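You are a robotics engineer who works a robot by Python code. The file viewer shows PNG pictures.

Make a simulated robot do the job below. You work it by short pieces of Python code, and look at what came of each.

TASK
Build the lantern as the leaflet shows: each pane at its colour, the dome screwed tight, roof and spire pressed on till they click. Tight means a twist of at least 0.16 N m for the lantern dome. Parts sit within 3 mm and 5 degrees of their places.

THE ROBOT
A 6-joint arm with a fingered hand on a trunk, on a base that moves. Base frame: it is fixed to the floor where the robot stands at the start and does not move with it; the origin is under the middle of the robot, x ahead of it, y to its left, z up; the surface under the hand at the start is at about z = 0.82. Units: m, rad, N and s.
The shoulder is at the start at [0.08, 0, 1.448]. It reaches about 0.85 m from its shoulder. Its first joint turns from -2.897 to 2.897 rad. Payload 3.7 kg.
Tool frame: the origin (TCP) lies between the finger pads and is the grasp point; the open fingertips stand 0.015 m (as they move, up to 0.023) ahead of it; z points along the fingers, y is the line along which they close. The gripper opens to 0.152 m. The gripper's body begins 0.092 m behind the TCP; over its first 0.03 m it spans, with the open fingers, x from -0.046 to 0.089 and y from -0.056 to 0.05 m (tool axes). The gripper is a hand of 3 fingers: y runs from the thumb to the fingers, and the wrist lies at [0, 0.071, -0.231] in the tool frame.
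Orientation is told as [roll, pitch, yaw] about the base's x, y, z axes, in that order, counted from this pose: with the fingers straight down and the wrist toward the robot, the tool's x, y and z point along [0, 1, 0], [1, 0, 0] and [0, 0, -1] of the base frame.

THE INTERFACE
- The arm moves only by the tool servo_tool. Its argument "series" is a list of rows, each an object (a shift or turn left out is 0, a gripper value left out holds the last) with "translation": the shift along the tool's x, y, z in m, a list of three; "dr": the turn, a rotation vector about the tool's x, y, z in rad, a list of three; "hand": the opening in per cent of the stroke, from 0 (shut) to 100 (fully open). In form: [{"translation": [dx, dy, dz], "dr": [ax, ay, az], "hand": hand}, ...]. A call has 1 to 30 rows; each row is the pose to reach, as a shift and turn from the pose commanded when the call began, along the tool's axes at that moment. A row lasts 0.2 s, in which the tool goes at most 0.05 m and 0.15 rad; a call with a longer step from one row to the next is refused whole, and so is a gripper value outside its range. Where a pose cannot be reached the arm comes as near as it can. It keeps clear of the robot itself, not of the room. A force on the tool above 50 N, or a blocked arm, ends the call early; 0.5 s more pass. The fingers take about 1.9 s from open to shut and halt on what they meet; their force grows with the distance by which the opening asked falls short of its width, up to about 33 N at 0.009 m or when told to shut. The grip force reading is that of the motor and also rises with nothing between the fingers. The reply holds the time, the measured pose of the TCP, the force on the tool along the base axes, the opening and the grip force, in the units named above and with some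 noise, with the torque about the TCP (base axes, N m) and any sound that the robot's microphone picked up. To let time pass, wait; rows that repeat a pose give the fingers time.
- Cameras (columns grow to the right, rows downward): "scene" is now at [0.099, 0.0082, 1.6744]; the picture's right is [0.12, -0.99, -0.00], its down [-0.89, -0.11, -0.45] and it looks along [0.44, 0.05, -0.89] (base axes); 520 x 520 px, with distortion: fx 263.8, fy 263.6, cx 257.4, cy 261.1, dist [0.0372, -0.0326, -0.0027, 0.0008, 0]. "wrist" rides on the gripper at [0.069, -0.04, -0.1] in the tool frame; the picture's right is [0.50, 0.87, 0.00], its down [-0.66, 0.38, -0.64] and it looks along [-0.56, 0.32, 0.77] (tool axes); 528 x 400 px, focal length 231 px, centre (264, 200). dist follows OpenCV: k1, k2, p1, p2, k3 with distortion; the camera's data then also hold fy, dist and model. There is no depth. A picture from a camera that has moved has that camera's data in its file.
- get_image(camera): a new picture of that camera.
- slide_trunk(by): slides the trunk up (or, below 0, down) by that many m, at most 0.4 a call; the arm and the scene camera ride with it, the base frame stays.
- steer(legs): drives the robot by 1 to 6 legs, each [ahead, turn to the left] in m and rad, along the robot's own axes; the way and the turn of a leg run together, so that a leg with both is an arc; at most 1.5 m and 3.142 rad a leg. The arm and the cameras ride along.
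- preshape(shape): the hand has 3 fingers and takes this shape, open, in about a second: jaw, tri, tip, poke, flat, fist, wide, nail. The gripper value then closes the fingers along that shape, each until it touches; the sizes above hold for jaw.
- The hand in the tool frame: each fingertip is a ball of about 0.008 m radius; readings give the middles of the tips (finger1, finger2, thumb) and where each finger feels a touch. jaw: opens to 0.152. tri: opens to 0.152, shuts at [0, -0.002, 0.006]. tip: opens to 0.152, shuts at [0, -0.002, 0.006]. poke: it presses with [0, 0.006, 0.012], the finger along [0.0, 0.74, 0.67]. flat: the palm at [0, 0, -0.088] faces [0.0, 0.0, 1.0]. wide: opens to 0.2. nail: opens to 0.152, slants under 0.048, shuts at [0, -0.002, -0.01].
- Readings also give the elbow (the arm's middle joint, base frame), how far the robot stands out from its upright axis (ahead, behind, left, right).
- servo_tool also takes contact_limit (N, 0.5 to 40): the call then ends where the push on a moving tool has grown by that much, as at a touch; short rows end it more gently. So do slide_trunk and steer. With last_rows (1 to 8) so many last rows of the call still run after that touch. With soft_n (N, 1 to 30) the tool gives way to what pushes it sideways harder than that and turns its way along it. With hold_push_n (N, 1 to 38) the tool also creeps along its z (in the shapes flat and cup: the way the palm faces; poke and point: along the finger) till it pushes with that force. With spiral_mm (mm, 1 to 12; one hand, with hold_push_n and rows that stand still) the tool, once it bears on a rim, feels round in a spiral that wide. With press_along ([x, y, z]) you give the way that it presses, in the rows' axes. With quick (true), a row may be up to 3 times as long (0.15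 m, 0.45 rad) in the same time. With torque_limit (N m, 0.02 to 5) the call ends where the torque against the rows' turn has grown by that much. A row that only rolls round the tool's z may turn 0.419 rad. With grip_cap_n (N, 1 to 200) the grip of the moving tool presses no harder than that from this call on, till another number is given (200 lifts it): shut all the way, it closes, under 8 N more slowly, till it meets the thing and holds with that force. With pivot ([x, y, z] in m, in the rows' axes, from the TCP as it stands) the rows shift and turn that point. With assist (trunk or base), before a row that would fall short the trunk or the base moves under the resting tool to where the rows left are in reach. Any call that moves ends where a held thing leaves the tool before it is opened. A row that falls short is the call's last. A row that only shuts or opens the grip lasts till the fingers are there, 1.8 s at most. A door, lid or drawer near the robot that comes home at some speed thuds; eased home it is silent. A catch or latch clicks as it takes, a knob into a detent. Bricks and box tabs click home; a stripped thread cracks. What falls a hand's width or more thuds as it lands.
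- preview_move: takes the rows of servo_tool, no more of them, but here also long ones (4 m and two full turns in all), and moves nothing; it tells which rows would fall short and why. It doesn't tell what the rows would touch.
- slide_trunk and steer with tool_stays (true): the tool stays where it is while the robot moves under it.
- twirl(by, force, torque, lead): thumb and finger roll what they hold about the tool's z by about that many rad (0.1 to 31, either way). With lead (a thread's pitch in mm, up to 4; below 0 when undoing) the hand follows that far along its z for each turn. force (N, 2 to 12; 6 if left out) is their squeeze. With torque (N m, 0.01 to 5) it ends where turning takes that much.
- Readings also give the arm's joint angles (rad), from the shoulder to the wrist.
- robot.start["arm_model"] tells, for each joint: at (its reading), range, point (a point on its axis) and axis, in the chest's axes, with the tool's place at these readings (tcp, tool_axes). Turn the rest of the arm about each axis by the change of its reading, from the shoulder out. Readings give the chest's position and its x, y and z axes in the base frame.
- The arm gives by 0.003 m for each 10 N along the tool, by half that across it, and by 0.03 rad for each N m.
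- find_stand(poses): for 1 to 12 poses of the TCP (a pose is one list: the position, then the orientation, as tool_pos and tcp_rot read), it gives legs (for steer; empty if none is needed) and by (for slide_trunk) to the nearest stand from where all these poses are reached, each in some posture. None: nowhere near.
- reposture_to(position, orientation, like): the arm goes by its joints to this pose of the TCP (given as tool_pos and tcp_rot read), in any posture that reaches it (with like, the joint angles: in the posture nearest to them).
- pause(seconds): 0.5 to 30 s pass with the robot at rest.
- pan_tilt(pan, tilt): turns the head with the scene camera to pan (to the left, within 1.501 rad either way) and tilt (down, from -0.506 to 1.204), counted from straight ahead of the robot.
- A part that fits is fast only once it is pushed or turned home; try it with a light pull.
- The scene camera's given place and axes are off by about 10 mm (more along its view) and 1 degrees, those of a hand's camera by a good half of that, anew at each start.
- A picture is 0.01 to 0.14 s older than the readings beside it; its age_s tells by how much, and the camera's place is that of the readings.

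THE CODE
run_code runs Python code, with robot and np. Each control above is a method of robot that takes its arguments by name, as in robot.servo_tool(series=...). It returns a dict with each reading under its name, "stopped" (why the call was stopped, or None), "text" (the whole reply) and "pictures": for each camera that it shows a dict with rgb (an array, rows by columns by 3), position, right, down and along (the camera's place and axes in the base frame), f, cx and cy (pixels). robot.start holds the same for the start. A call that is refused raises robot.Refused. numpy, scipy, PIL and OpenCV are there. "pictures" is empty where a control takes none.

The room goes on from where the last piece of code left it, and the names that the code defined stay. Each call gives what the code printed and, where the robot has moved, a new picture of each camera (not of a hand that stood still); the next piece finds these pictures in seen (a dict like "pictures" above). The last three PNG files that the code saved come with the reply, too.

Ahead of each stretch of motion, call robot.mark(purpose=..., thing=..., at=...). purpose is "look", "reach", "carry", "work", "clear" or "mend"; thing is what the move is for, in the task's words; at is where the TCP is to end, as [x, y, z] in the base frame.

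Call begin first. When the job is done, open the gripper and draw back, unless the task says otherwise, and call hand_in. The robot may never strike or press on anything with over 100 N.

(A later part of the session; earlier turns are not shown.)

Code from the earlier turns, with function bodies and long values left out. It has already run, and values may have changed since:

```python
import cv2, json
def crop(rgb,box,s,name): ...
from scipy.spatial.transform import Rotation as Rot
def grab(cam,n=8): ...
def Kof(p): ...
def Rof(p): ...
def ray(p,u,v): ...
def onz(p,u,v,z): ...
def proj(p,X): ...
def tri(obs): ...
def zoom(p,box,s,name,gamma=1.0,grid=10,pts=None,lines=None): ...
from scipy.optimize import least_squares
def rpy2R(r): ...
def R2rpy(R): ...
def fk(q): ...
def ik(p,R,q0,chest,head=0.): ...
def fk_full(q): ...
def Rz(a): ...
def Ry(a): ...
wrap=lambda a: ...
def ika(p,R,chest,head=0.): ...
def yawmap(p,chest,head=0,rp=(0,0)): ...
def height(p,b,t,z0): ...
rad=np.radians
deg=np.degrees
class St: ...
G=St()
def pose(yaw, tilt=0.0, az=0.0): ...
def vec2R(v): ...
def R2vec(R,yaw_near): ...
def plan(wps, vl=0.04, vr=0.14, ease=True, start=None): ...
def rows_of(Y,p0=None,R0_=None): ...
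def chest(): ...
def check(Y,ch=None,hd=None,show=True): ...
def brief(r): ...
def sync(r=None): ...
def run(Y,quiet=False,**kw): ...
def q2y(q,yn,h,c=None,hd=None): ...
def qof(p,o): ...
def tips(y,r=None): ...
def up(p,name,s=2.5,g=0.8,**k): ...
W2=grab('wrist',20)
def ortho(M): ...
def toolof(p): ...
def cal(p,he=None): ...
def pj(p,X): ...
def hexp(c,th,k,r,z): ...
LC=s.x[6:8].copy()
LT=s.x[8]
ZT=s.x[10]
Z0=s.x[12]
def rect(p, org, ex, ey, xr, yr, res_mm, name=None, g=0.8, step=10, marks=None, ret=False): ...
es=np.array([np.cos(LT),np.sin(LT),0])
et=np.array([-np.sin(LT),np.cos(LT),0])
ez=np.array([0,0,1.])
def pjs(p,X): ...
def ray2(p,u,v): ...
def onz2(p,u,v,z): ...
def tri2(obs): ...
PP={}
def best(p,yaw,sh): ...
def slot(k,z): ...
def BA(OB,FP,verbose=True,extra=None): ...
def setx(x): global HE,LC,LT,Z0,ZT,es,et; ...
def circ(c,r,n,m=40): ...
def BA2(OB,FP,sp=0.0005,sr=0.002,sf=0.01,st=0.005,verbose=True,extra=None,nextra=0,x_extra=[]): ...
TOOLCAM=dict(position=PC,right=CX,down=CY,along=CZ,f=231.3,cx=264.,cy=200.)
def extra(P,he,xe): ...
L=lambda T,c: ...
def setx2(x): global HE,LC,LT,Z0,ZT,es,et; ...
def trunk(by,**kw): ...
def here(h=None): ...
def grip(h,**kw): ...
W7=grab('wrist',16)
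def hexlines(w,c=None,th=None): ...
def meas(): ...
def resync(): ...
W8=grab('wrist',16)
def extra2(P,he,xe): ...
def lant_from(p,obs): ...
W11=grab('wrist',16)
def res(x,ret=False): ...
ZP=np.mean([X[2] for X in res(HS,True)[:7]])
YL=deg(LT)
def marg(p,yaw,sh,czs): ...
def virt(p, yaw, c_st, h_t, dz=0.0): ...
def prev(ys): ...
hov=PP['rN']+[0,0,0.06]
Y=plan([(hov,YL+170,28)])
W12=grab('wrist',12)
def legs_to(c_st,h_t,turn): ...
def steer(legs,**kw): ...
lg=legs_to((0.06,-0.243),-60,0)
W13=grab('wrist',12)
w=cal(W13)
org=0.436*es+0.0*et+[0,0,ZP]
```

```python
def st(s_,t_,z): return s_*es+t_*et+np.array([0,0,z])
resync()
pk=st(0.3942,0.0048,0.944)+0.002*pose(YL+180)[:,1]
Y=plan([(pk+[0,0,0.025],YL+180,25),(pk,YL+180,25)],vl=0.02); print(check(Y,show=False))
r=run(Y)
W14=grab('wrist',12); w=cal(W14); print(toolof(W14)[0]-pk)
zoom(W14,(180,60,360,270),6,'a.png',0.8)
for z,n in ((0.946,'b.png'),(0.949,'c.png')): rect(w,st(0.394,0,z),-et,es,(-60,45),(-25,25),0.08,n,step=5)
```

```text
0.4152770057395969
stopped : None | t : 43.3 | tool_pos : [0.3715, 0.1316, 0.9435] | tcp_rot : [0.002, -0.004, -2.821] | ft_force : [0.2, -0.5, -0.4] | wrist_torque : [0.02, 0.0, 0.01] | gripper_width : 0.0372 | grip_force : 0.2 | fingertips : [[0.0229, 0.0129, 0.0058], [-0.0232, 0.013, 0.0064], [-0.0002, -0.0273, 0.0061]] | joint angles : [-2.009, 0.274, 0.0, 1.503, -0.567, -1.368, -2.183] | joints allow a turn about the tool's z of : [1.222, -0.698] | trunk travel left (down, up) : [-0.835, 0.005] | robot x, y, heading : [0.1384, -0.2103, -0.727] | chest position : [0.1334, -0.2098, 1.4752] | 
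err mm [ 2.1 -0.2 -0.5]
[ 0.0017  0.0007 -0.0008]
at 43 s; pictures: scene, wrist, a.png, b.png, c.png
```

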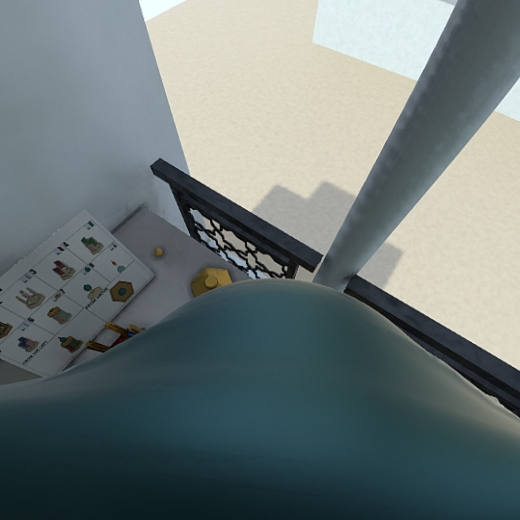

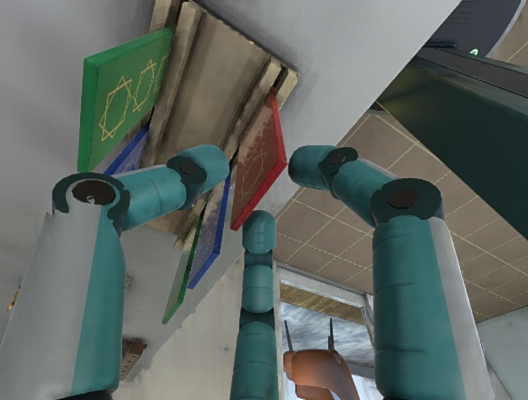

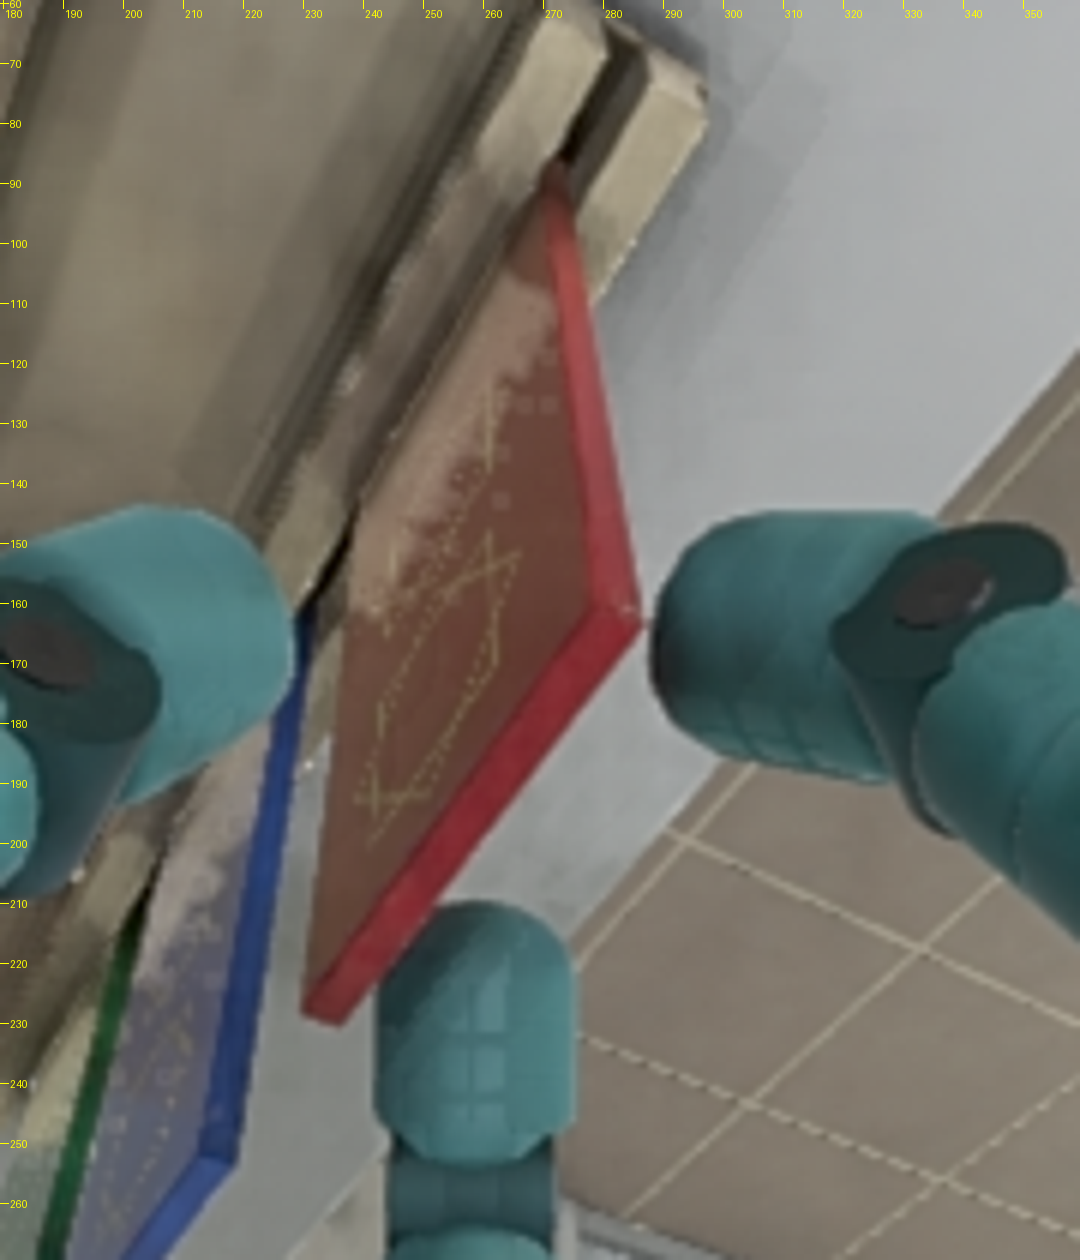

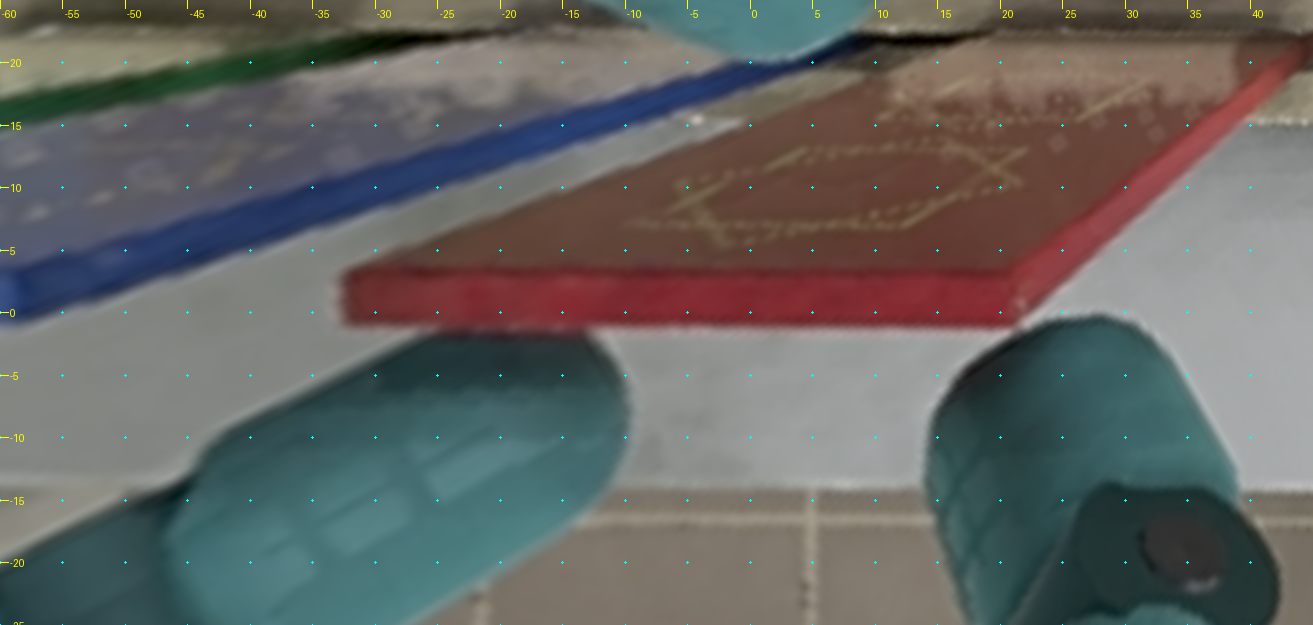

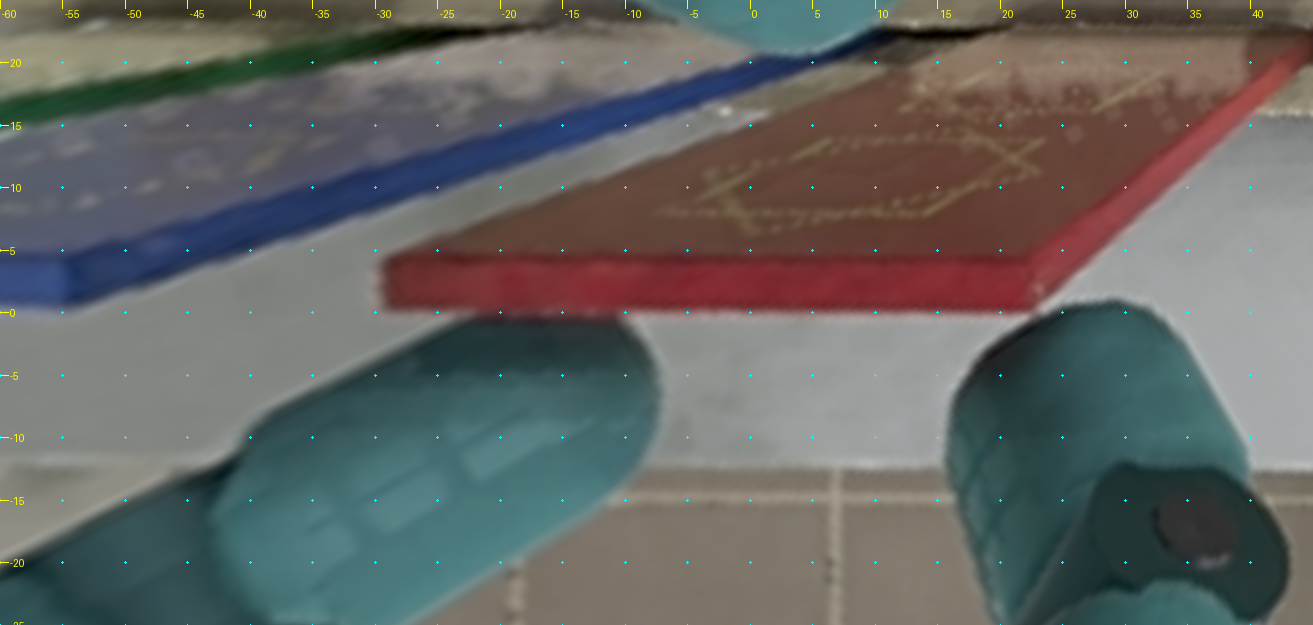

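```python
p=G.p+[0,0,-0.001]
r=run(np.array([np.r_[p,YL+180,0,0,16],np.r_[p,YL+180,0,0,0]]),grip_cap_n=10)
if r['grip_force']<7: r=grip(0)
W15=grab('wrist',12); zoom(W15,(180,60,360,270),6,'a.png',0.8)
```

```text
stopped : None | t : 45.0 | tool_pos : [0.371, 0.1311, 0.9433] | tcp_rot : [0.002, -0.002, -2.821] | ft_force : [0.4, 0.9, 1.1] | wrist_torque : [-0.01, -0.02, 0.02] | gripper_width : 0.0045 | grip_force : 9.7 | fingertips : [[0.0072, 0.0055, 0.0057], [-0.0074, 0.0042, 0.006], [0.0001, -0.0137, 0.0077]] | touch : [[0.007, -0.0005, 0.0059], [-0.0061, -0.0014, 0.0056], [0.0003, -0.0067, 0.0074]] | joint angles : [-2.009, 0.271, 0.0, 1.506, -0.567, -1.368, -2.183] | joints allow a turn about the tool's z of : [1.222, -0.698] | trunk travel left (down, up) : [-0.835, 0.005] | robot x, y, heading : [0.1384, -0.2103, -0.727] | chest position : [0.1334, -0.2098, 1.4752] | 
err mm [ 1.6 -0.7  0.3]
at 45 s; pictures: scene, wrist, a.png
```

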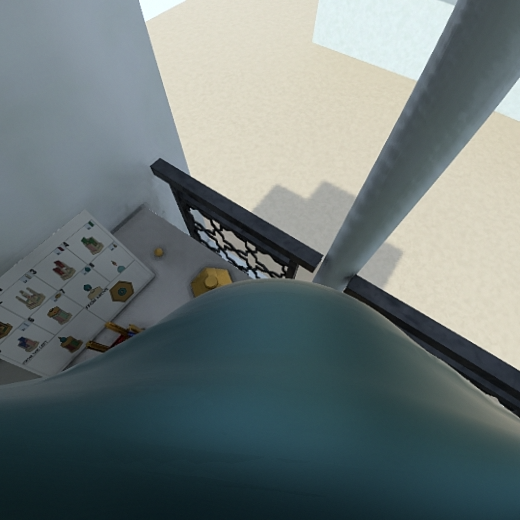

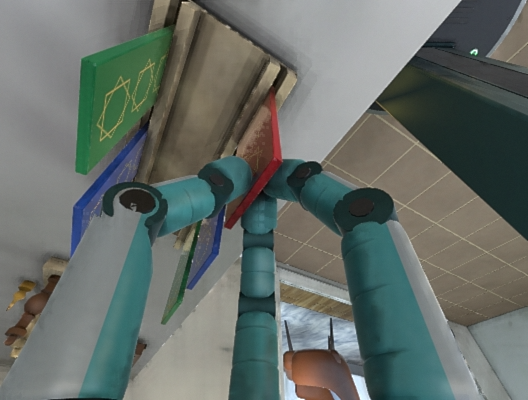

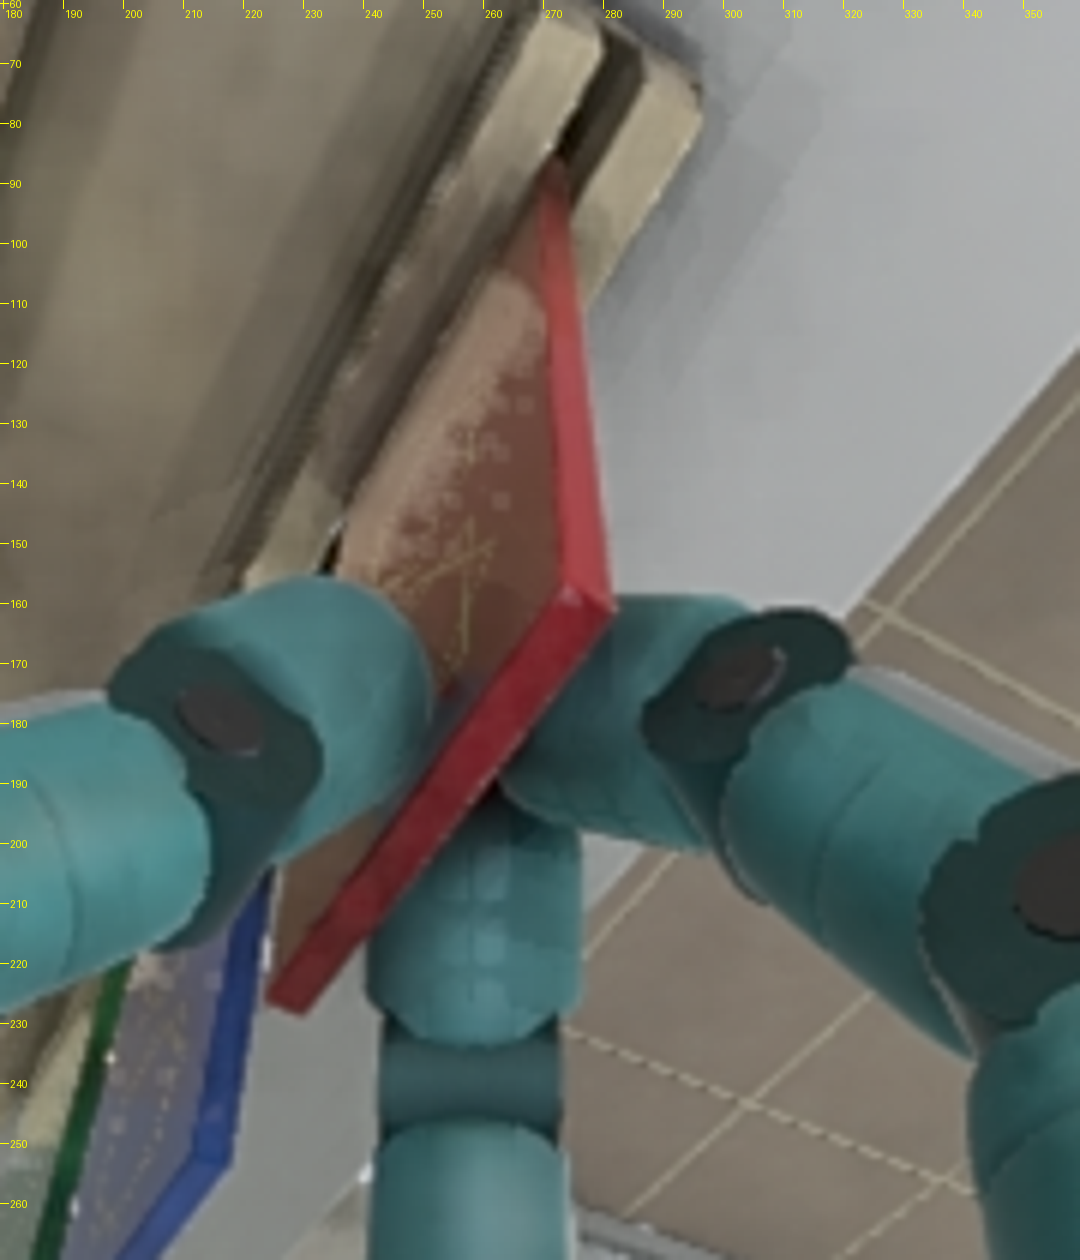

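```python
yw=YL+180
tg=slot(3,1.09)+0.004*pose(yw)[:,1]
robot.mark(purpose='carry',thing='red pane',at=[tg[0],tg[1],0.975])
p0=G.p.copy()
Y=plan([(p0+[0,0,0.03],yw,0),(p0+[0,0,0.075],yw,0),(st(0.402,-0.06,1.085),yw,0),(tg,yw,0)],vl=0.03); print(check(Y,show=False))
r=run(Y)
W16=grab('wrist',16); w=cal(W16); zoom(W16,(150,30,380,250),5.5,'a.png',0.8,lines=hexlines(w))
```

```text
0.14219002860941643
stopped : None | t : 48.0 | tool_pos : [0.4598, -0.0478, 1.091] | tcp_rot : [0.0, -0.002, -2.812] | ft_force : [-0.1, 0.0, -0.4] | wrist_torque : [-0.02, -0.01, 0.02] | gripper_width : 0.0028 | grip_force : 10.1 | fingertips : [[0.0058, 0.0043, 0.0049], [-0.006, 0.004, 0.0052], [0.0001, -0.0137, 0.0077]] | touch : [[0.0043, -0.0001, 0.0056], [-0.0039, -0.0002, 0.0064], [0.0, -0.0074, 0.0071]] | joint angles : [-1.494, 0.143, 0.0, 2.307, -0.283, -1.792, -2.862] | joints allow a turn about the tool's z of : [0.698, -0.175] | trunk travel left (down, up) : [-0.835, 0.005] | robot x, y, heading : [0.1383, -0.2103, -0.727] | chest position : [0.1335, -0.2098, 1.4752] | 
err mm [1.8 0.4 1. ]
at 48 s; pictures: scene, wrist, a.png
```

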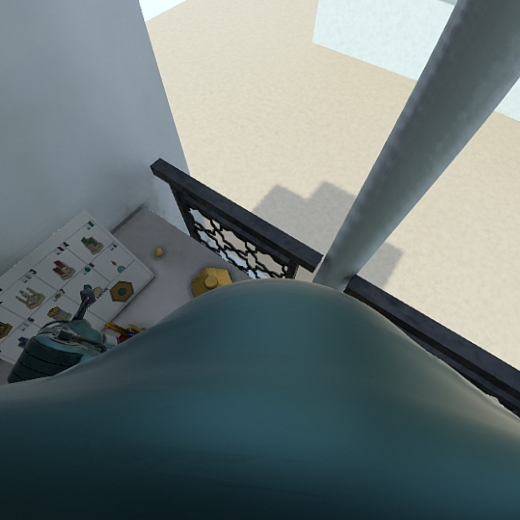

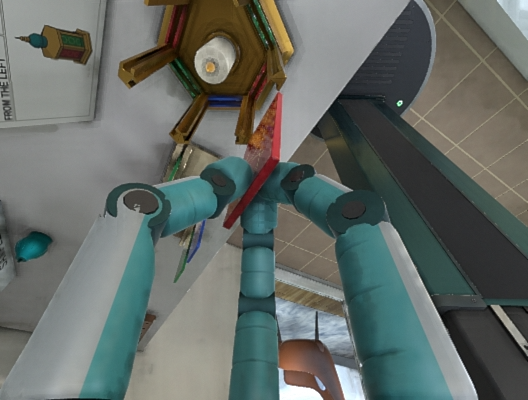

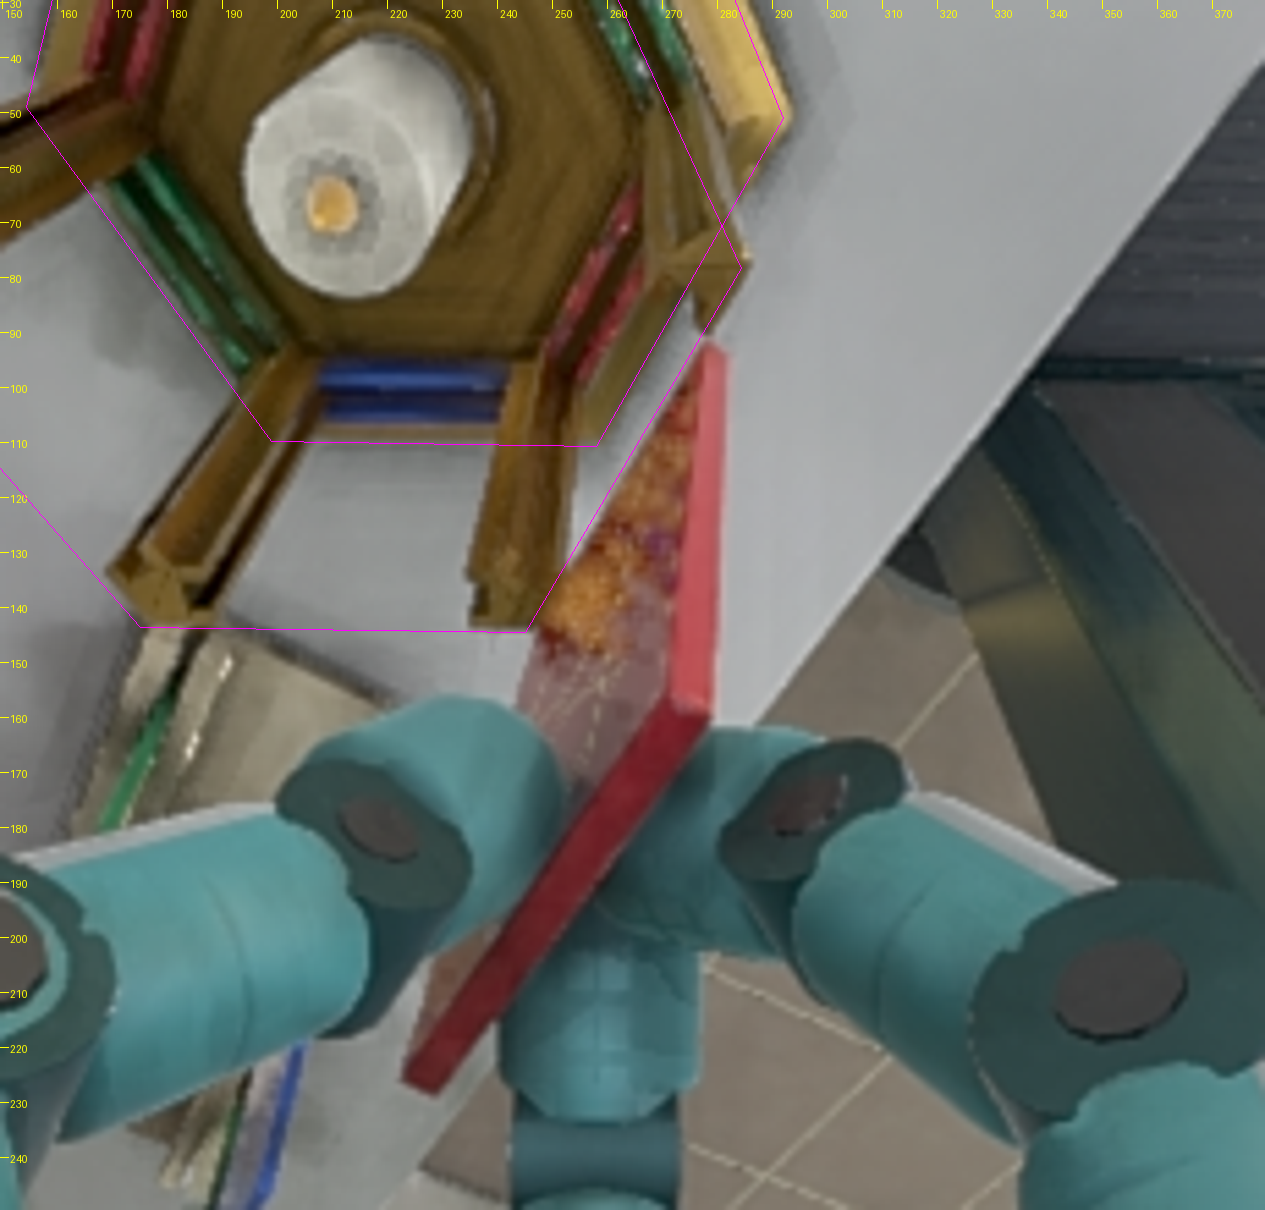

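```python
from scipy.ndimage import map_coordinates
def edge_pts(img,segs2d,rng=2.0,step=1.5,thr=4.):
    # for each 2D segment: subpixel points of the strongest colour step across it
    out=[];ch=[img[...,i].astype(float) for i in range(3)];o=np.arange(-rng,rng+.01,0.1)
    for i,(a,b) in enumerate(segs2d):
        L=np.linalg.norm(b-a)
        if L<1.5: continue
        d=(b-a)/L;n=np.array([-d[1],d[0]])
        for s_ in (np.arange(max(1,int(L/step)))+.5)/max(1,int(L/step)):
            c=a+(b-a)*s_
            if not(3<c[0]<img.shape[1]-4 and 3<c[1]<img.shape[0]-4): continue
            def S(k):
                Pp=c+(o[:,None,None]+k)*n+np.array([-.7,0,.7])[None,:,None]*d
                return np.stack([map_coordinates(C_,[Pp[...,1],Pp[...,0]],order=1).mean(1) for C_ in ch],1)
            g=np.linalg.norm(S(.6)-S(-.6),axis=1); j=np.argmax(g)
            if g[j]<thr or j in (0,len(o)-1): continue
            m=(g>0.75*g[j])&(np.abs(o-o[j])<1.0); off=np.sum(o[m]*(g[m]-0.75*g[j]))/np.sum(g[m]-0.75*g[j])
            out.append((i,c+off*n,g[j]))
    return out
def edge_fit(img,segf,x0,prior,rngs=(2.5,1.5,1.2),sig=0.35,thr=4.):
    x=np.array(x0,float)
    for rng in rngs:
        E=edge_pts(img,segf(x),rng,thr=thr); I=np.array([e[0] for e in E]); Q=np.array([e[1] for e in E])
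        cnt=np.bincount(I)[I]; wt=np.minimum(1,np.sqrt(6/cnt))*np.minimum(1,np.array([e[2] for e in E])/15)
        def f(y):
            S=np.array(segf(y)); a=S[I,0];d=S[I,1]-a;d/=np.linalg.norm(d,axis=1)[:,None]
            return np.r_[((Q-a)[:,0]*d[:,1]-(Q-a)[:,1]*d[:,0])/sig*wt,prior(y)]
        s=least_squares(f,x,loss='soft_l1',x_scale=0.001); x=s.x
    return x,Q,np.sqrt(np.mean((s.fun[:len(Q)]*sig)**2)),np.sqrt(np.diag(np.linalg.inv(s.jac.T@s.jac)))
PW,PTH,PH=0.0533,0.004,0.115
def pane_pts(x,L):  # x: top centre (tool frame), rotvec, W,T,H ; L in units of (W/2,T/2,H)
    return (np.array(L,float)*[x[6]/2,x[7]/2,x[8]])@Rot.from_rotvec(x[3:6]).as_matrix().T+x[:3]
PSEG=[((.95,-1,0),(-.95,-1,0)),((.95,1,0),(-.95,1,0)),((-1,-.6,0),(-1,.6,0)),((1,-.6,0),(1,.6,0)),
      ((1,-1,.02),(1,-1,.95)),((1,1,.08),(1,1,.95)),((.9,-1,1),(-.7,-1,1)),((1,-.5,1),(1,.5,1)),((-1,-1,.01),(-1,-1,.12)),((-1,-1,.75),(-1,-1,.92))]
def pane_segs(x,c,use=None): return [pj(c,pane_pts(x,sg)) for i,sg in enumerate(PSEG) if use is None or i in use]
def pane_prior(sH=0.002,sW=0.0003): return lambda y:np.r_[(y[6]-PW)/sW,(y[7]-PTH)/0.0002,(y[8]-PH)/sH,y[3]/0.2,y[4]/0.05,y[5]/0.1]
TC=cal(TOOLCAM)
def pane_init(obs):
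    s=least_squares(lambda y:np.r_[np.concatenate([pj(TC,pane_pts(y,[l]))[0]-uv for l,uv in obs])/0.5,pane_prior()(y)],[0,-.004,-.004,0,0,0,PW,PTH,PH],x_scale=0.001); return s.x
x0=pane_init([((1,-1,0),(277.3,160.5)),((1,1,0),(286.3,163)),((-1,-1,0),(229.5,228)),((-1,1,0),(236,230.3)),((1,-1,1),(272,85.5))])
x14,Q,e,sd=edge_fit(W14['rgb'],lambda y:pane_segs(y,TC,(0,1,2,3,4,5,7,8,9)),x0,pane_prior(0.004,0.001)); t,R=toolof(W14)
print('in rack',x14,e,sd,'axis in room',(R@Rot.from_rotvec(x14[3:6]).as_matrix()[:,2])@np.array([es,et,ez]).T,'top',t+R@x14[:3])
x0=pane_init([((1,-1,0),(271.3,156.8)),((1,1,0),(278.8,159.2)),((-1,-1,0),(222.6,226)),((-1,1,0),(229,228.5)),((1,-1,1),(277.8,91.3)),((1,1,1),(281.7,93.7))])
xp,Q,e,sd=edge_fit(W16['rgb'],lambda y:pane_segs(y,TC),x0,pane_prior(0.004,0.001)); print('held',xp,e,sd,deg(xp[3:6]))
zoom(W16,(215,60,300,240),7,'a.png',0.8,lines=pane_segs(xp,TC))
zoom(W16,(110,0,300,160),7,'b.png',0.7)
```

```text
in rack [ 0.0003 -0.0015 -0.0044  0.0365 -0.0031 -0.0031  0.0534  0.0041  0.1123] 0.14322297871772263 [0.0012 0.0006 0.0016 0.0037 0.0056 0.0041 0.0009 0.0001 0.0035] axis in room [ 0.0343 -0.0008 -0.9994] top [0.3726 0.1327 0.9477]
held [ 0.0004 -0.0061 -0.0049 -0.0815 -0.0087  0.0026  0.0526  0.0045  0.1161] 0.1332026775079942 [0.0015 0.0007 0.0019 0.0024 0.0056 0.003  0.0012 0.0001 0.0033] [-4.6691 -0.4995  0.1463]
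at 48 s; pictures: a.png, b.png
```

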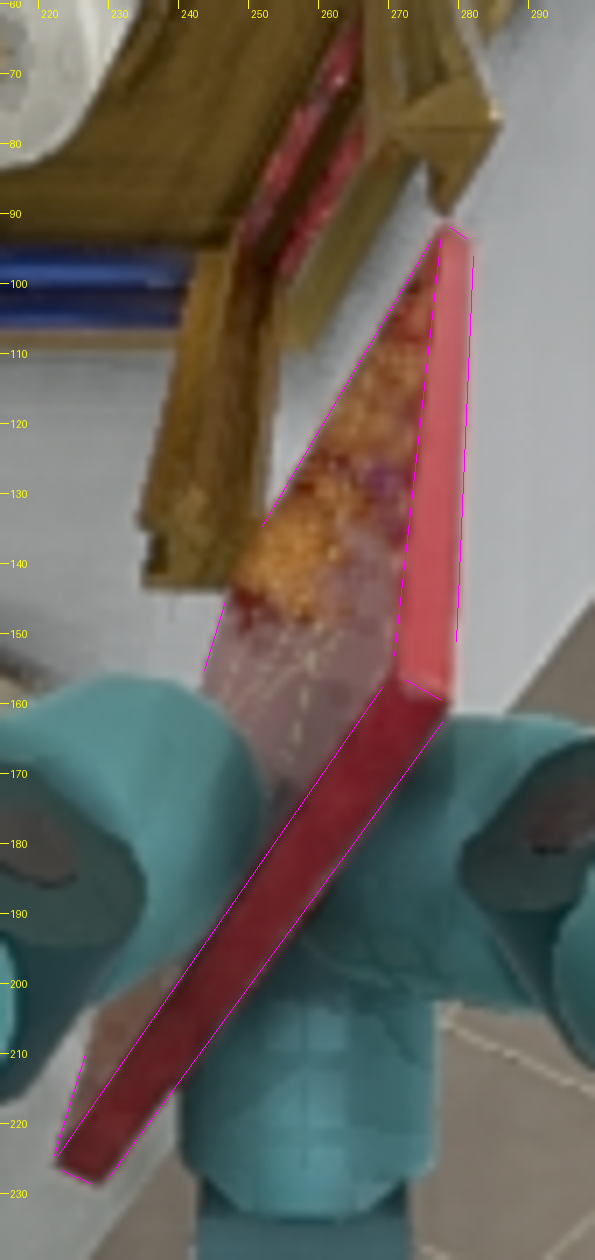

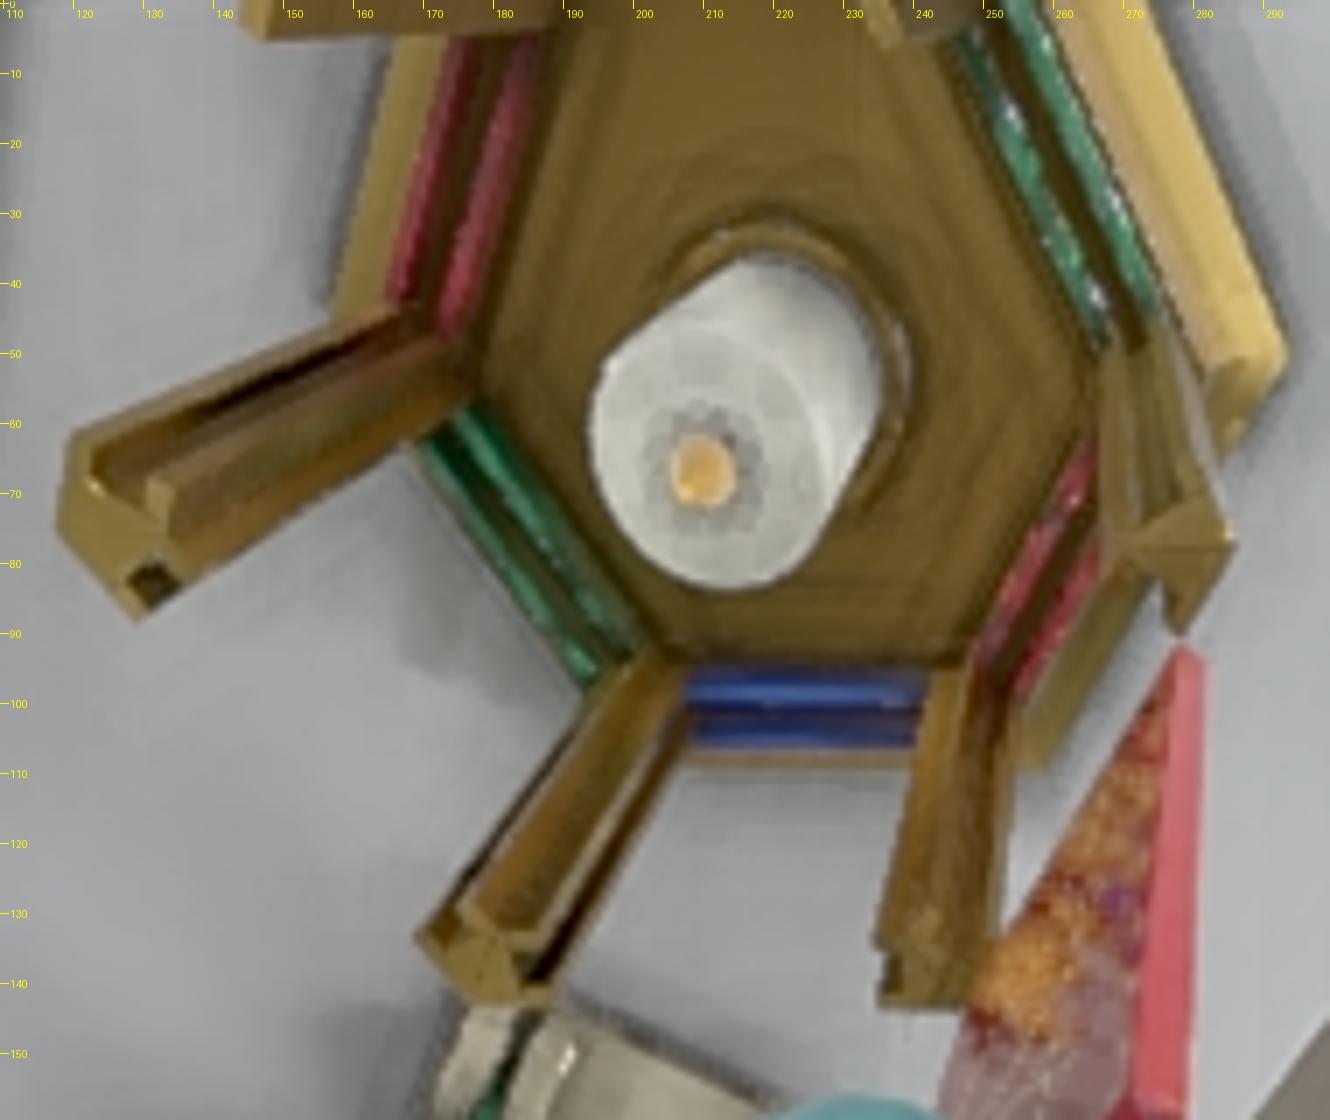

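```python
T30=np.tan(rad(30))
def side(y,k,a,b,z):
    th=y[2]+rad(60*k); return np.array([y[0]+b*np.cos(th)-a*np.sin(th),y[1]+b*np.sin(th)+a*np.cos(th),z+y[3]])
BO,BI=0.0617,0.0502
def lant_prisms():
    Pp=[]
    for k in range(6):
        for sg in (1,-1):
            for poly in ([(0.0274,BI),(BI*T30,BI),(BO*T30,BO),(0.0274,BO)],[(0.0232,BI),(0.0274,BI),(0.0274,0.0529),(0.0232,0.0529)],[(0.0232,0.0591),(0.0274,0.0591),(0.0274,BO),(0.0232,BO)]):
                Pp.append(([(k,sg*a,b,ZT) for a,b in poly],[(k,sg*a,b,0.851) for a,b in poly],True))
        poly=[(-0.0232,BI),(0.0232,BI),(0.0232,BO),(-0.0232,BO)]
        Pp.append(([(k,a,b,0.858) for a,b in poly],[(k,a,b,0.851) for a,b in poly],False))
    Pp.append(([(k,0.0655*T30,0.0655,0.851) for k in range(6)],[(k,0.078*T30,0.078,Z0) for k in range(6)],'base'))
    return Pp
def lant_fit(p,y0=None,mask=None,sz=0.001,name=None,box=None):
    w=cal(p); y0=np.r_[LC,LT,0] if y0 is None else np.array(y0); img=p['rgb']; Pp=lant_prisms(); K=4
    M=np.zeros((400*K,528*K),np.uint8); edges=[]
    for top,bot,use in Pp:
        uv=pj(w,np.array([side(y0,*q) for q in top+bot])); cv2.fillConvexPoly(M,cv2.convexHull(np.round((uv+.5)*K*8-4).astype(np.int32)),1,shift=3)
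        n=len(top)
        if use is True: edges+=[(top[i],top[(i+1)%n]) for i in range(n)]+[(top[i],bot[i]) for i in range(n)]
        if use=='base': edges+=[(bot[i],bot[(i+1)%n]) for i in range(n)]
    segs=[]
    def m(uv):
        i,j=int((uv[1]+.5)*K),int((uv[0]+.5)*K); return M[i,j] if 0<=i<400*K and 0<=j<528*K else -1
    def col(uv): return img[int(np.clip(round(uv[1]),0,399)),int(np.clip(round(uv[0]),0,527))].astype(float)
    for a,b in edges:
        A,B=side(y0,*a),side(y0,*b); uv=pj(w,np.array([A,B])); L=np.linalg.norm(uv[1]-uv[0])
        if L<3 or L>2000: continue
        n=max(1,int(L/6)); d=(uv[1]-uv[0])/L; nn=np.array([-d[1],d[0]])
        for i in range(n):
            f0,f1=(i+.15)/n,(i+.85)/n; c=pj(w,A+(B-A)*(f0+f1)/2)[0]
            for sg in (1,-1):
                if m(c+sg*nn*.6)==0 and m(c+sg*nn*3)==0 and m(c-sg*nn*.6)==1:
                    co,ci=col(c+sg*nn*3.5),col(c-sg*nn*2.5)
                    if np.ptp(co)<16 and co.mean()>70 and ci[0]-ci[2]>12 and ci[1]>0.55*ci[0] and ci[0]>=ci[1] and (mask is None or not mask(c)): segs.append((a,b,f0,f1))
    KK=np.array([[s_[0],s_[1]] for s_ in segs]);FF=np.array([s_[2:] for s_ in segs])
    def segf(y):
        th=y[2]+rad(60*KK[...,0]); X=np.stack([y[0]+KK[...,2]*np.cos(th)-KK[...,1]*np.sin(th),y[1]+KK[...,2]*np.sin(th)+KK[...,1]*np.cos(th),KK[...,3]+y[3]],-1)
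        Xs=X[:,:1]+(X[:,1:]-X[:,:1])*FF[...,None]; return pj(w,Xs.reshape(-1,3)).reshape(-1,2,2)
    y,Q,e,sd=edge_fit(img,segf,y0,lambda y:np.r_[y[3]/sz,(y[2]-LT)/0.05],rngs=(2.5,1.5),sig=0.6)
    if name:
        lo=np.maximum(Q.min(0)-12,0).astype(int);hi=np.minimum(Q.max(0)+12,[528,400]).astype(int); bx=box or (*lo,*hi)
        zoom(p,bx,min(1300/(bx[2]-bx[0]),1100/(bx[3]-bx[1])),name,0.8,lines=list(segf(y)))
    return y,e,sd,len(Q)
for nm,p in dict(W2=W2,W7=W7,W8=W8,W11=W11,W16=W16).items():
    y,e,sd,n=lant_fit(p,name='a.png' if nm=='W16' else None,sz=0.003); print(nm,y,deg(y[2]).round(2),round(e,2),sd,n)
```

```text
W2 [ 0.5153 -0.0288  0.3336  0.0001] 19.11 0.35 [0.     0.     0.001  0.0001] 314
W7 [ 0.5146 -0.0286  0.3293  0.0005] 18.87 0.46 [0.0001 0.0001 0.0013 0.0002] 182
W8 [ 0.514  -0.0283  0.3289 -0.001 ] 18.84 0.56 [0.     0.     0.0007 0.0001] 397
W11 [ 0.5148 -0.0287  0.3297 -0.0006] 18.89 0.38 [0.     0.0001 0.0009 0.0002] 251
W16 [ 0.5141 -0.0308  0.3317  0.0004] 19.0 0.48 [0.0001 0.0001 0.0018 0.0003] 185
at 48 s; pictures: a.png
```

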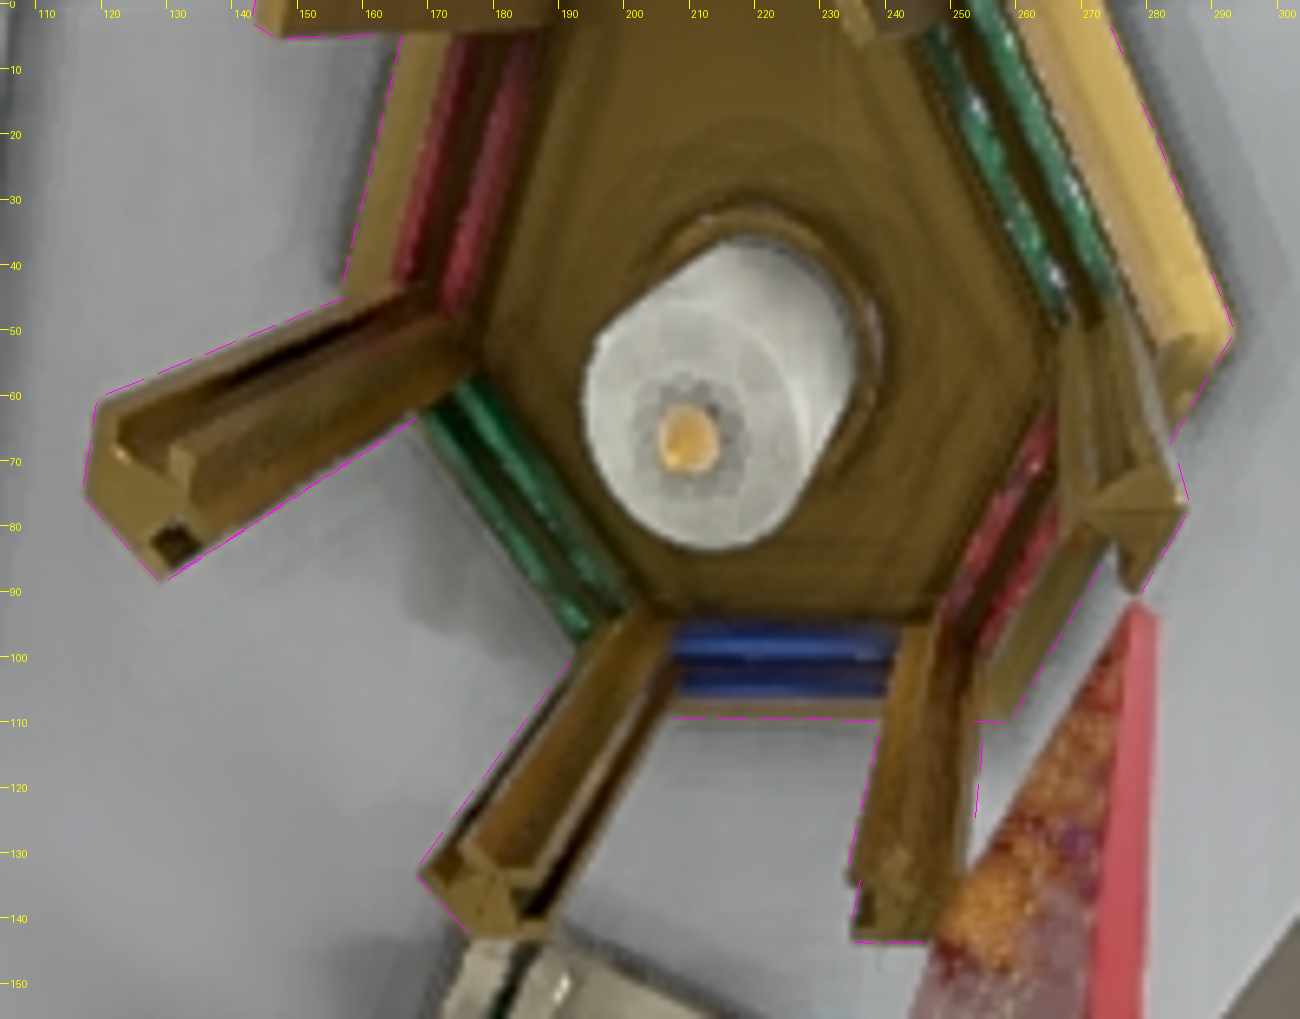

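```python
PW,PTH,PH=0.053,0.0042,0.114
def pane_fit(p,x0,sH=0.001,sW=0.0003,use=None,name=None):
    x,Q,e,sd=edge_fit(p['rgb'],lambda y:pane_segs(y,TC,use),x0,pane_prior(sH,sW))
    if name: zoom(p,(215,60,305,240),7,name,0.8,lines=pane_segs(x,TC,use))
    return x,e
def slot_goal(k,yaw_t,xp,y,dz):
    Rp=Rot.from_rotvec(xp[3:6]).as_matrix(); yw=deg(y[2])+yaw_t
    R=pose(yw)@Rp.T; b=side(y,k,0,0.056,ZT+dz)
    return b-R@pane_pts(xp,[(0,0,1)])[0],R2vec(R,yw)
def pane_err(p,k,yaw_t,xp,y):
    t,R=toolof(p); Rd=pose(deg(y[2])+yaw_t); b=t+R@pane_pts(xp,[(0,0,1)])[0]
    d=Rd.T@(b-side(y,k,0,0.056,ZT)); rv=Rot.from_matrix(Rd.T@R@Rot.from_rotvec(xp[3:6]).as_matrix()).as_rotvec()
    print('foot vs slot mm (along, across, depth)',(d*1000).round(2),'turn deg',deg(rv).round(2)); return d,rv
xp,e=pane_fit(W16,xp); y,e2,sd,n=lant_fit(W16); print(xp,e,y); pane_err(W16,3,180,xp,y)
resync(); g,o=slot_goal(3,180,xp,y,0.004); print(g,o)
Y=plan([(g,o,0)],vl=0.004,vr=0.04); print(check(Y))
r=run(Y)
W17=grab('wrist',16); xp,e=pane_fit(W17,xp,name='a.png'); y,e2,sd,n=lant_fit(W17,y,name='b.png'); print(xp,e,y,e2); pane_err(W17,3,180,xp,y)
```

```text
[ 0.0002 -0.006  -0.0047 -0.0798 -0.0048  0.0008  0.0529  0.0045  0.1142] 0.13893843019630545 [ 0.5141 -0.0308  0.3317  0.0003]
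foot vs slot mm (along, across, depth) [ -1.86   5.47 -10.63] turn deg [-4.73 -0.12 -0.04]
[ 0.4557 -0.0507  1.0824] [199.0511   4.4104   1.2312]
[  0.458  -0.048   1.088 199.087   0.654   0.046   0.   ] (array([-1.5 ,  0.13,  0.  ,  2.31, -0.29, -1.77, -2.86]), np.float64(0.14))
[  0.457  -0.049   1.086 199.073   2.156   0.52    0.   ] (array([-1.51,  0.1 ,  0.  ,  2.33, -0.3 , -1.74, -2.85]), np.float64(0.15))
[  0.456  -0.05    1.084 199.058   3.659   0.994   0.   ] (array([-1.52,  0.07,  0.  ,  2.34, -0.32, -1.7 , -2.84]), np.float64(0.16))
[  0.456  -0.051   1.082 199.051   4.41    1.231   0.   ] (array([-1.53,  0.06,  0.  ,  2.35, -0.33, -1.68, -2.83]), np.float64(0.17))
0.143304081479803
stopped : None | t : 49.3 | tool_pos : [0.4569, -0.0515, 1.0841] | tcp_rot : [0.003, 0.084, -2.815] | ft_force : [-1.0, 0.6, -0.3] | wrist_torque : [0.01, -0.01, 0.0] | gripper_width : 0.0028 | grip_force : 9.7 | fingertips : [[0.0058, 0.0043, 0.0049], [-0.006, 0.004, 0.0052], [0.0001, -0.0137, 0.0077]] | touch : [[0.0032, 0.0001, 0.0065], [-0.0028, -0.0002, 0.0063], [0.0001, -0.0069, 0.0071]] | joint angles : [-1.527, 0.059, 0.0, 2.354, -0.33, -1.684, -2.833] | joints allow a turn about the tool's z of : [0.698, -0.175] | trunk travel left (down, up) : [-0.835, 0.005] | robot x, y, heading : [0.1384, -0.2103, -0.727] | chest position : [0.1336, -0.2098, 1.4751] | 
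err mm [ 1.2 -0.8  1.7]
[ 0.0002 -0.0061 -0.0046 -0.0833 -0.0049  0.      0.0529  0.0045  0.1144] 0.15232672459462676 [ 0.5137 -0.0302  0.3325  0.0013] 0.37185772587827454
foot vs slot mm (along, across, depth) [ 1.42 -0.1  -4.65] turn deg [-0.15 -0.14  0.17]
at 49 s; pictures: scene, wrist, a.png, b.png
```

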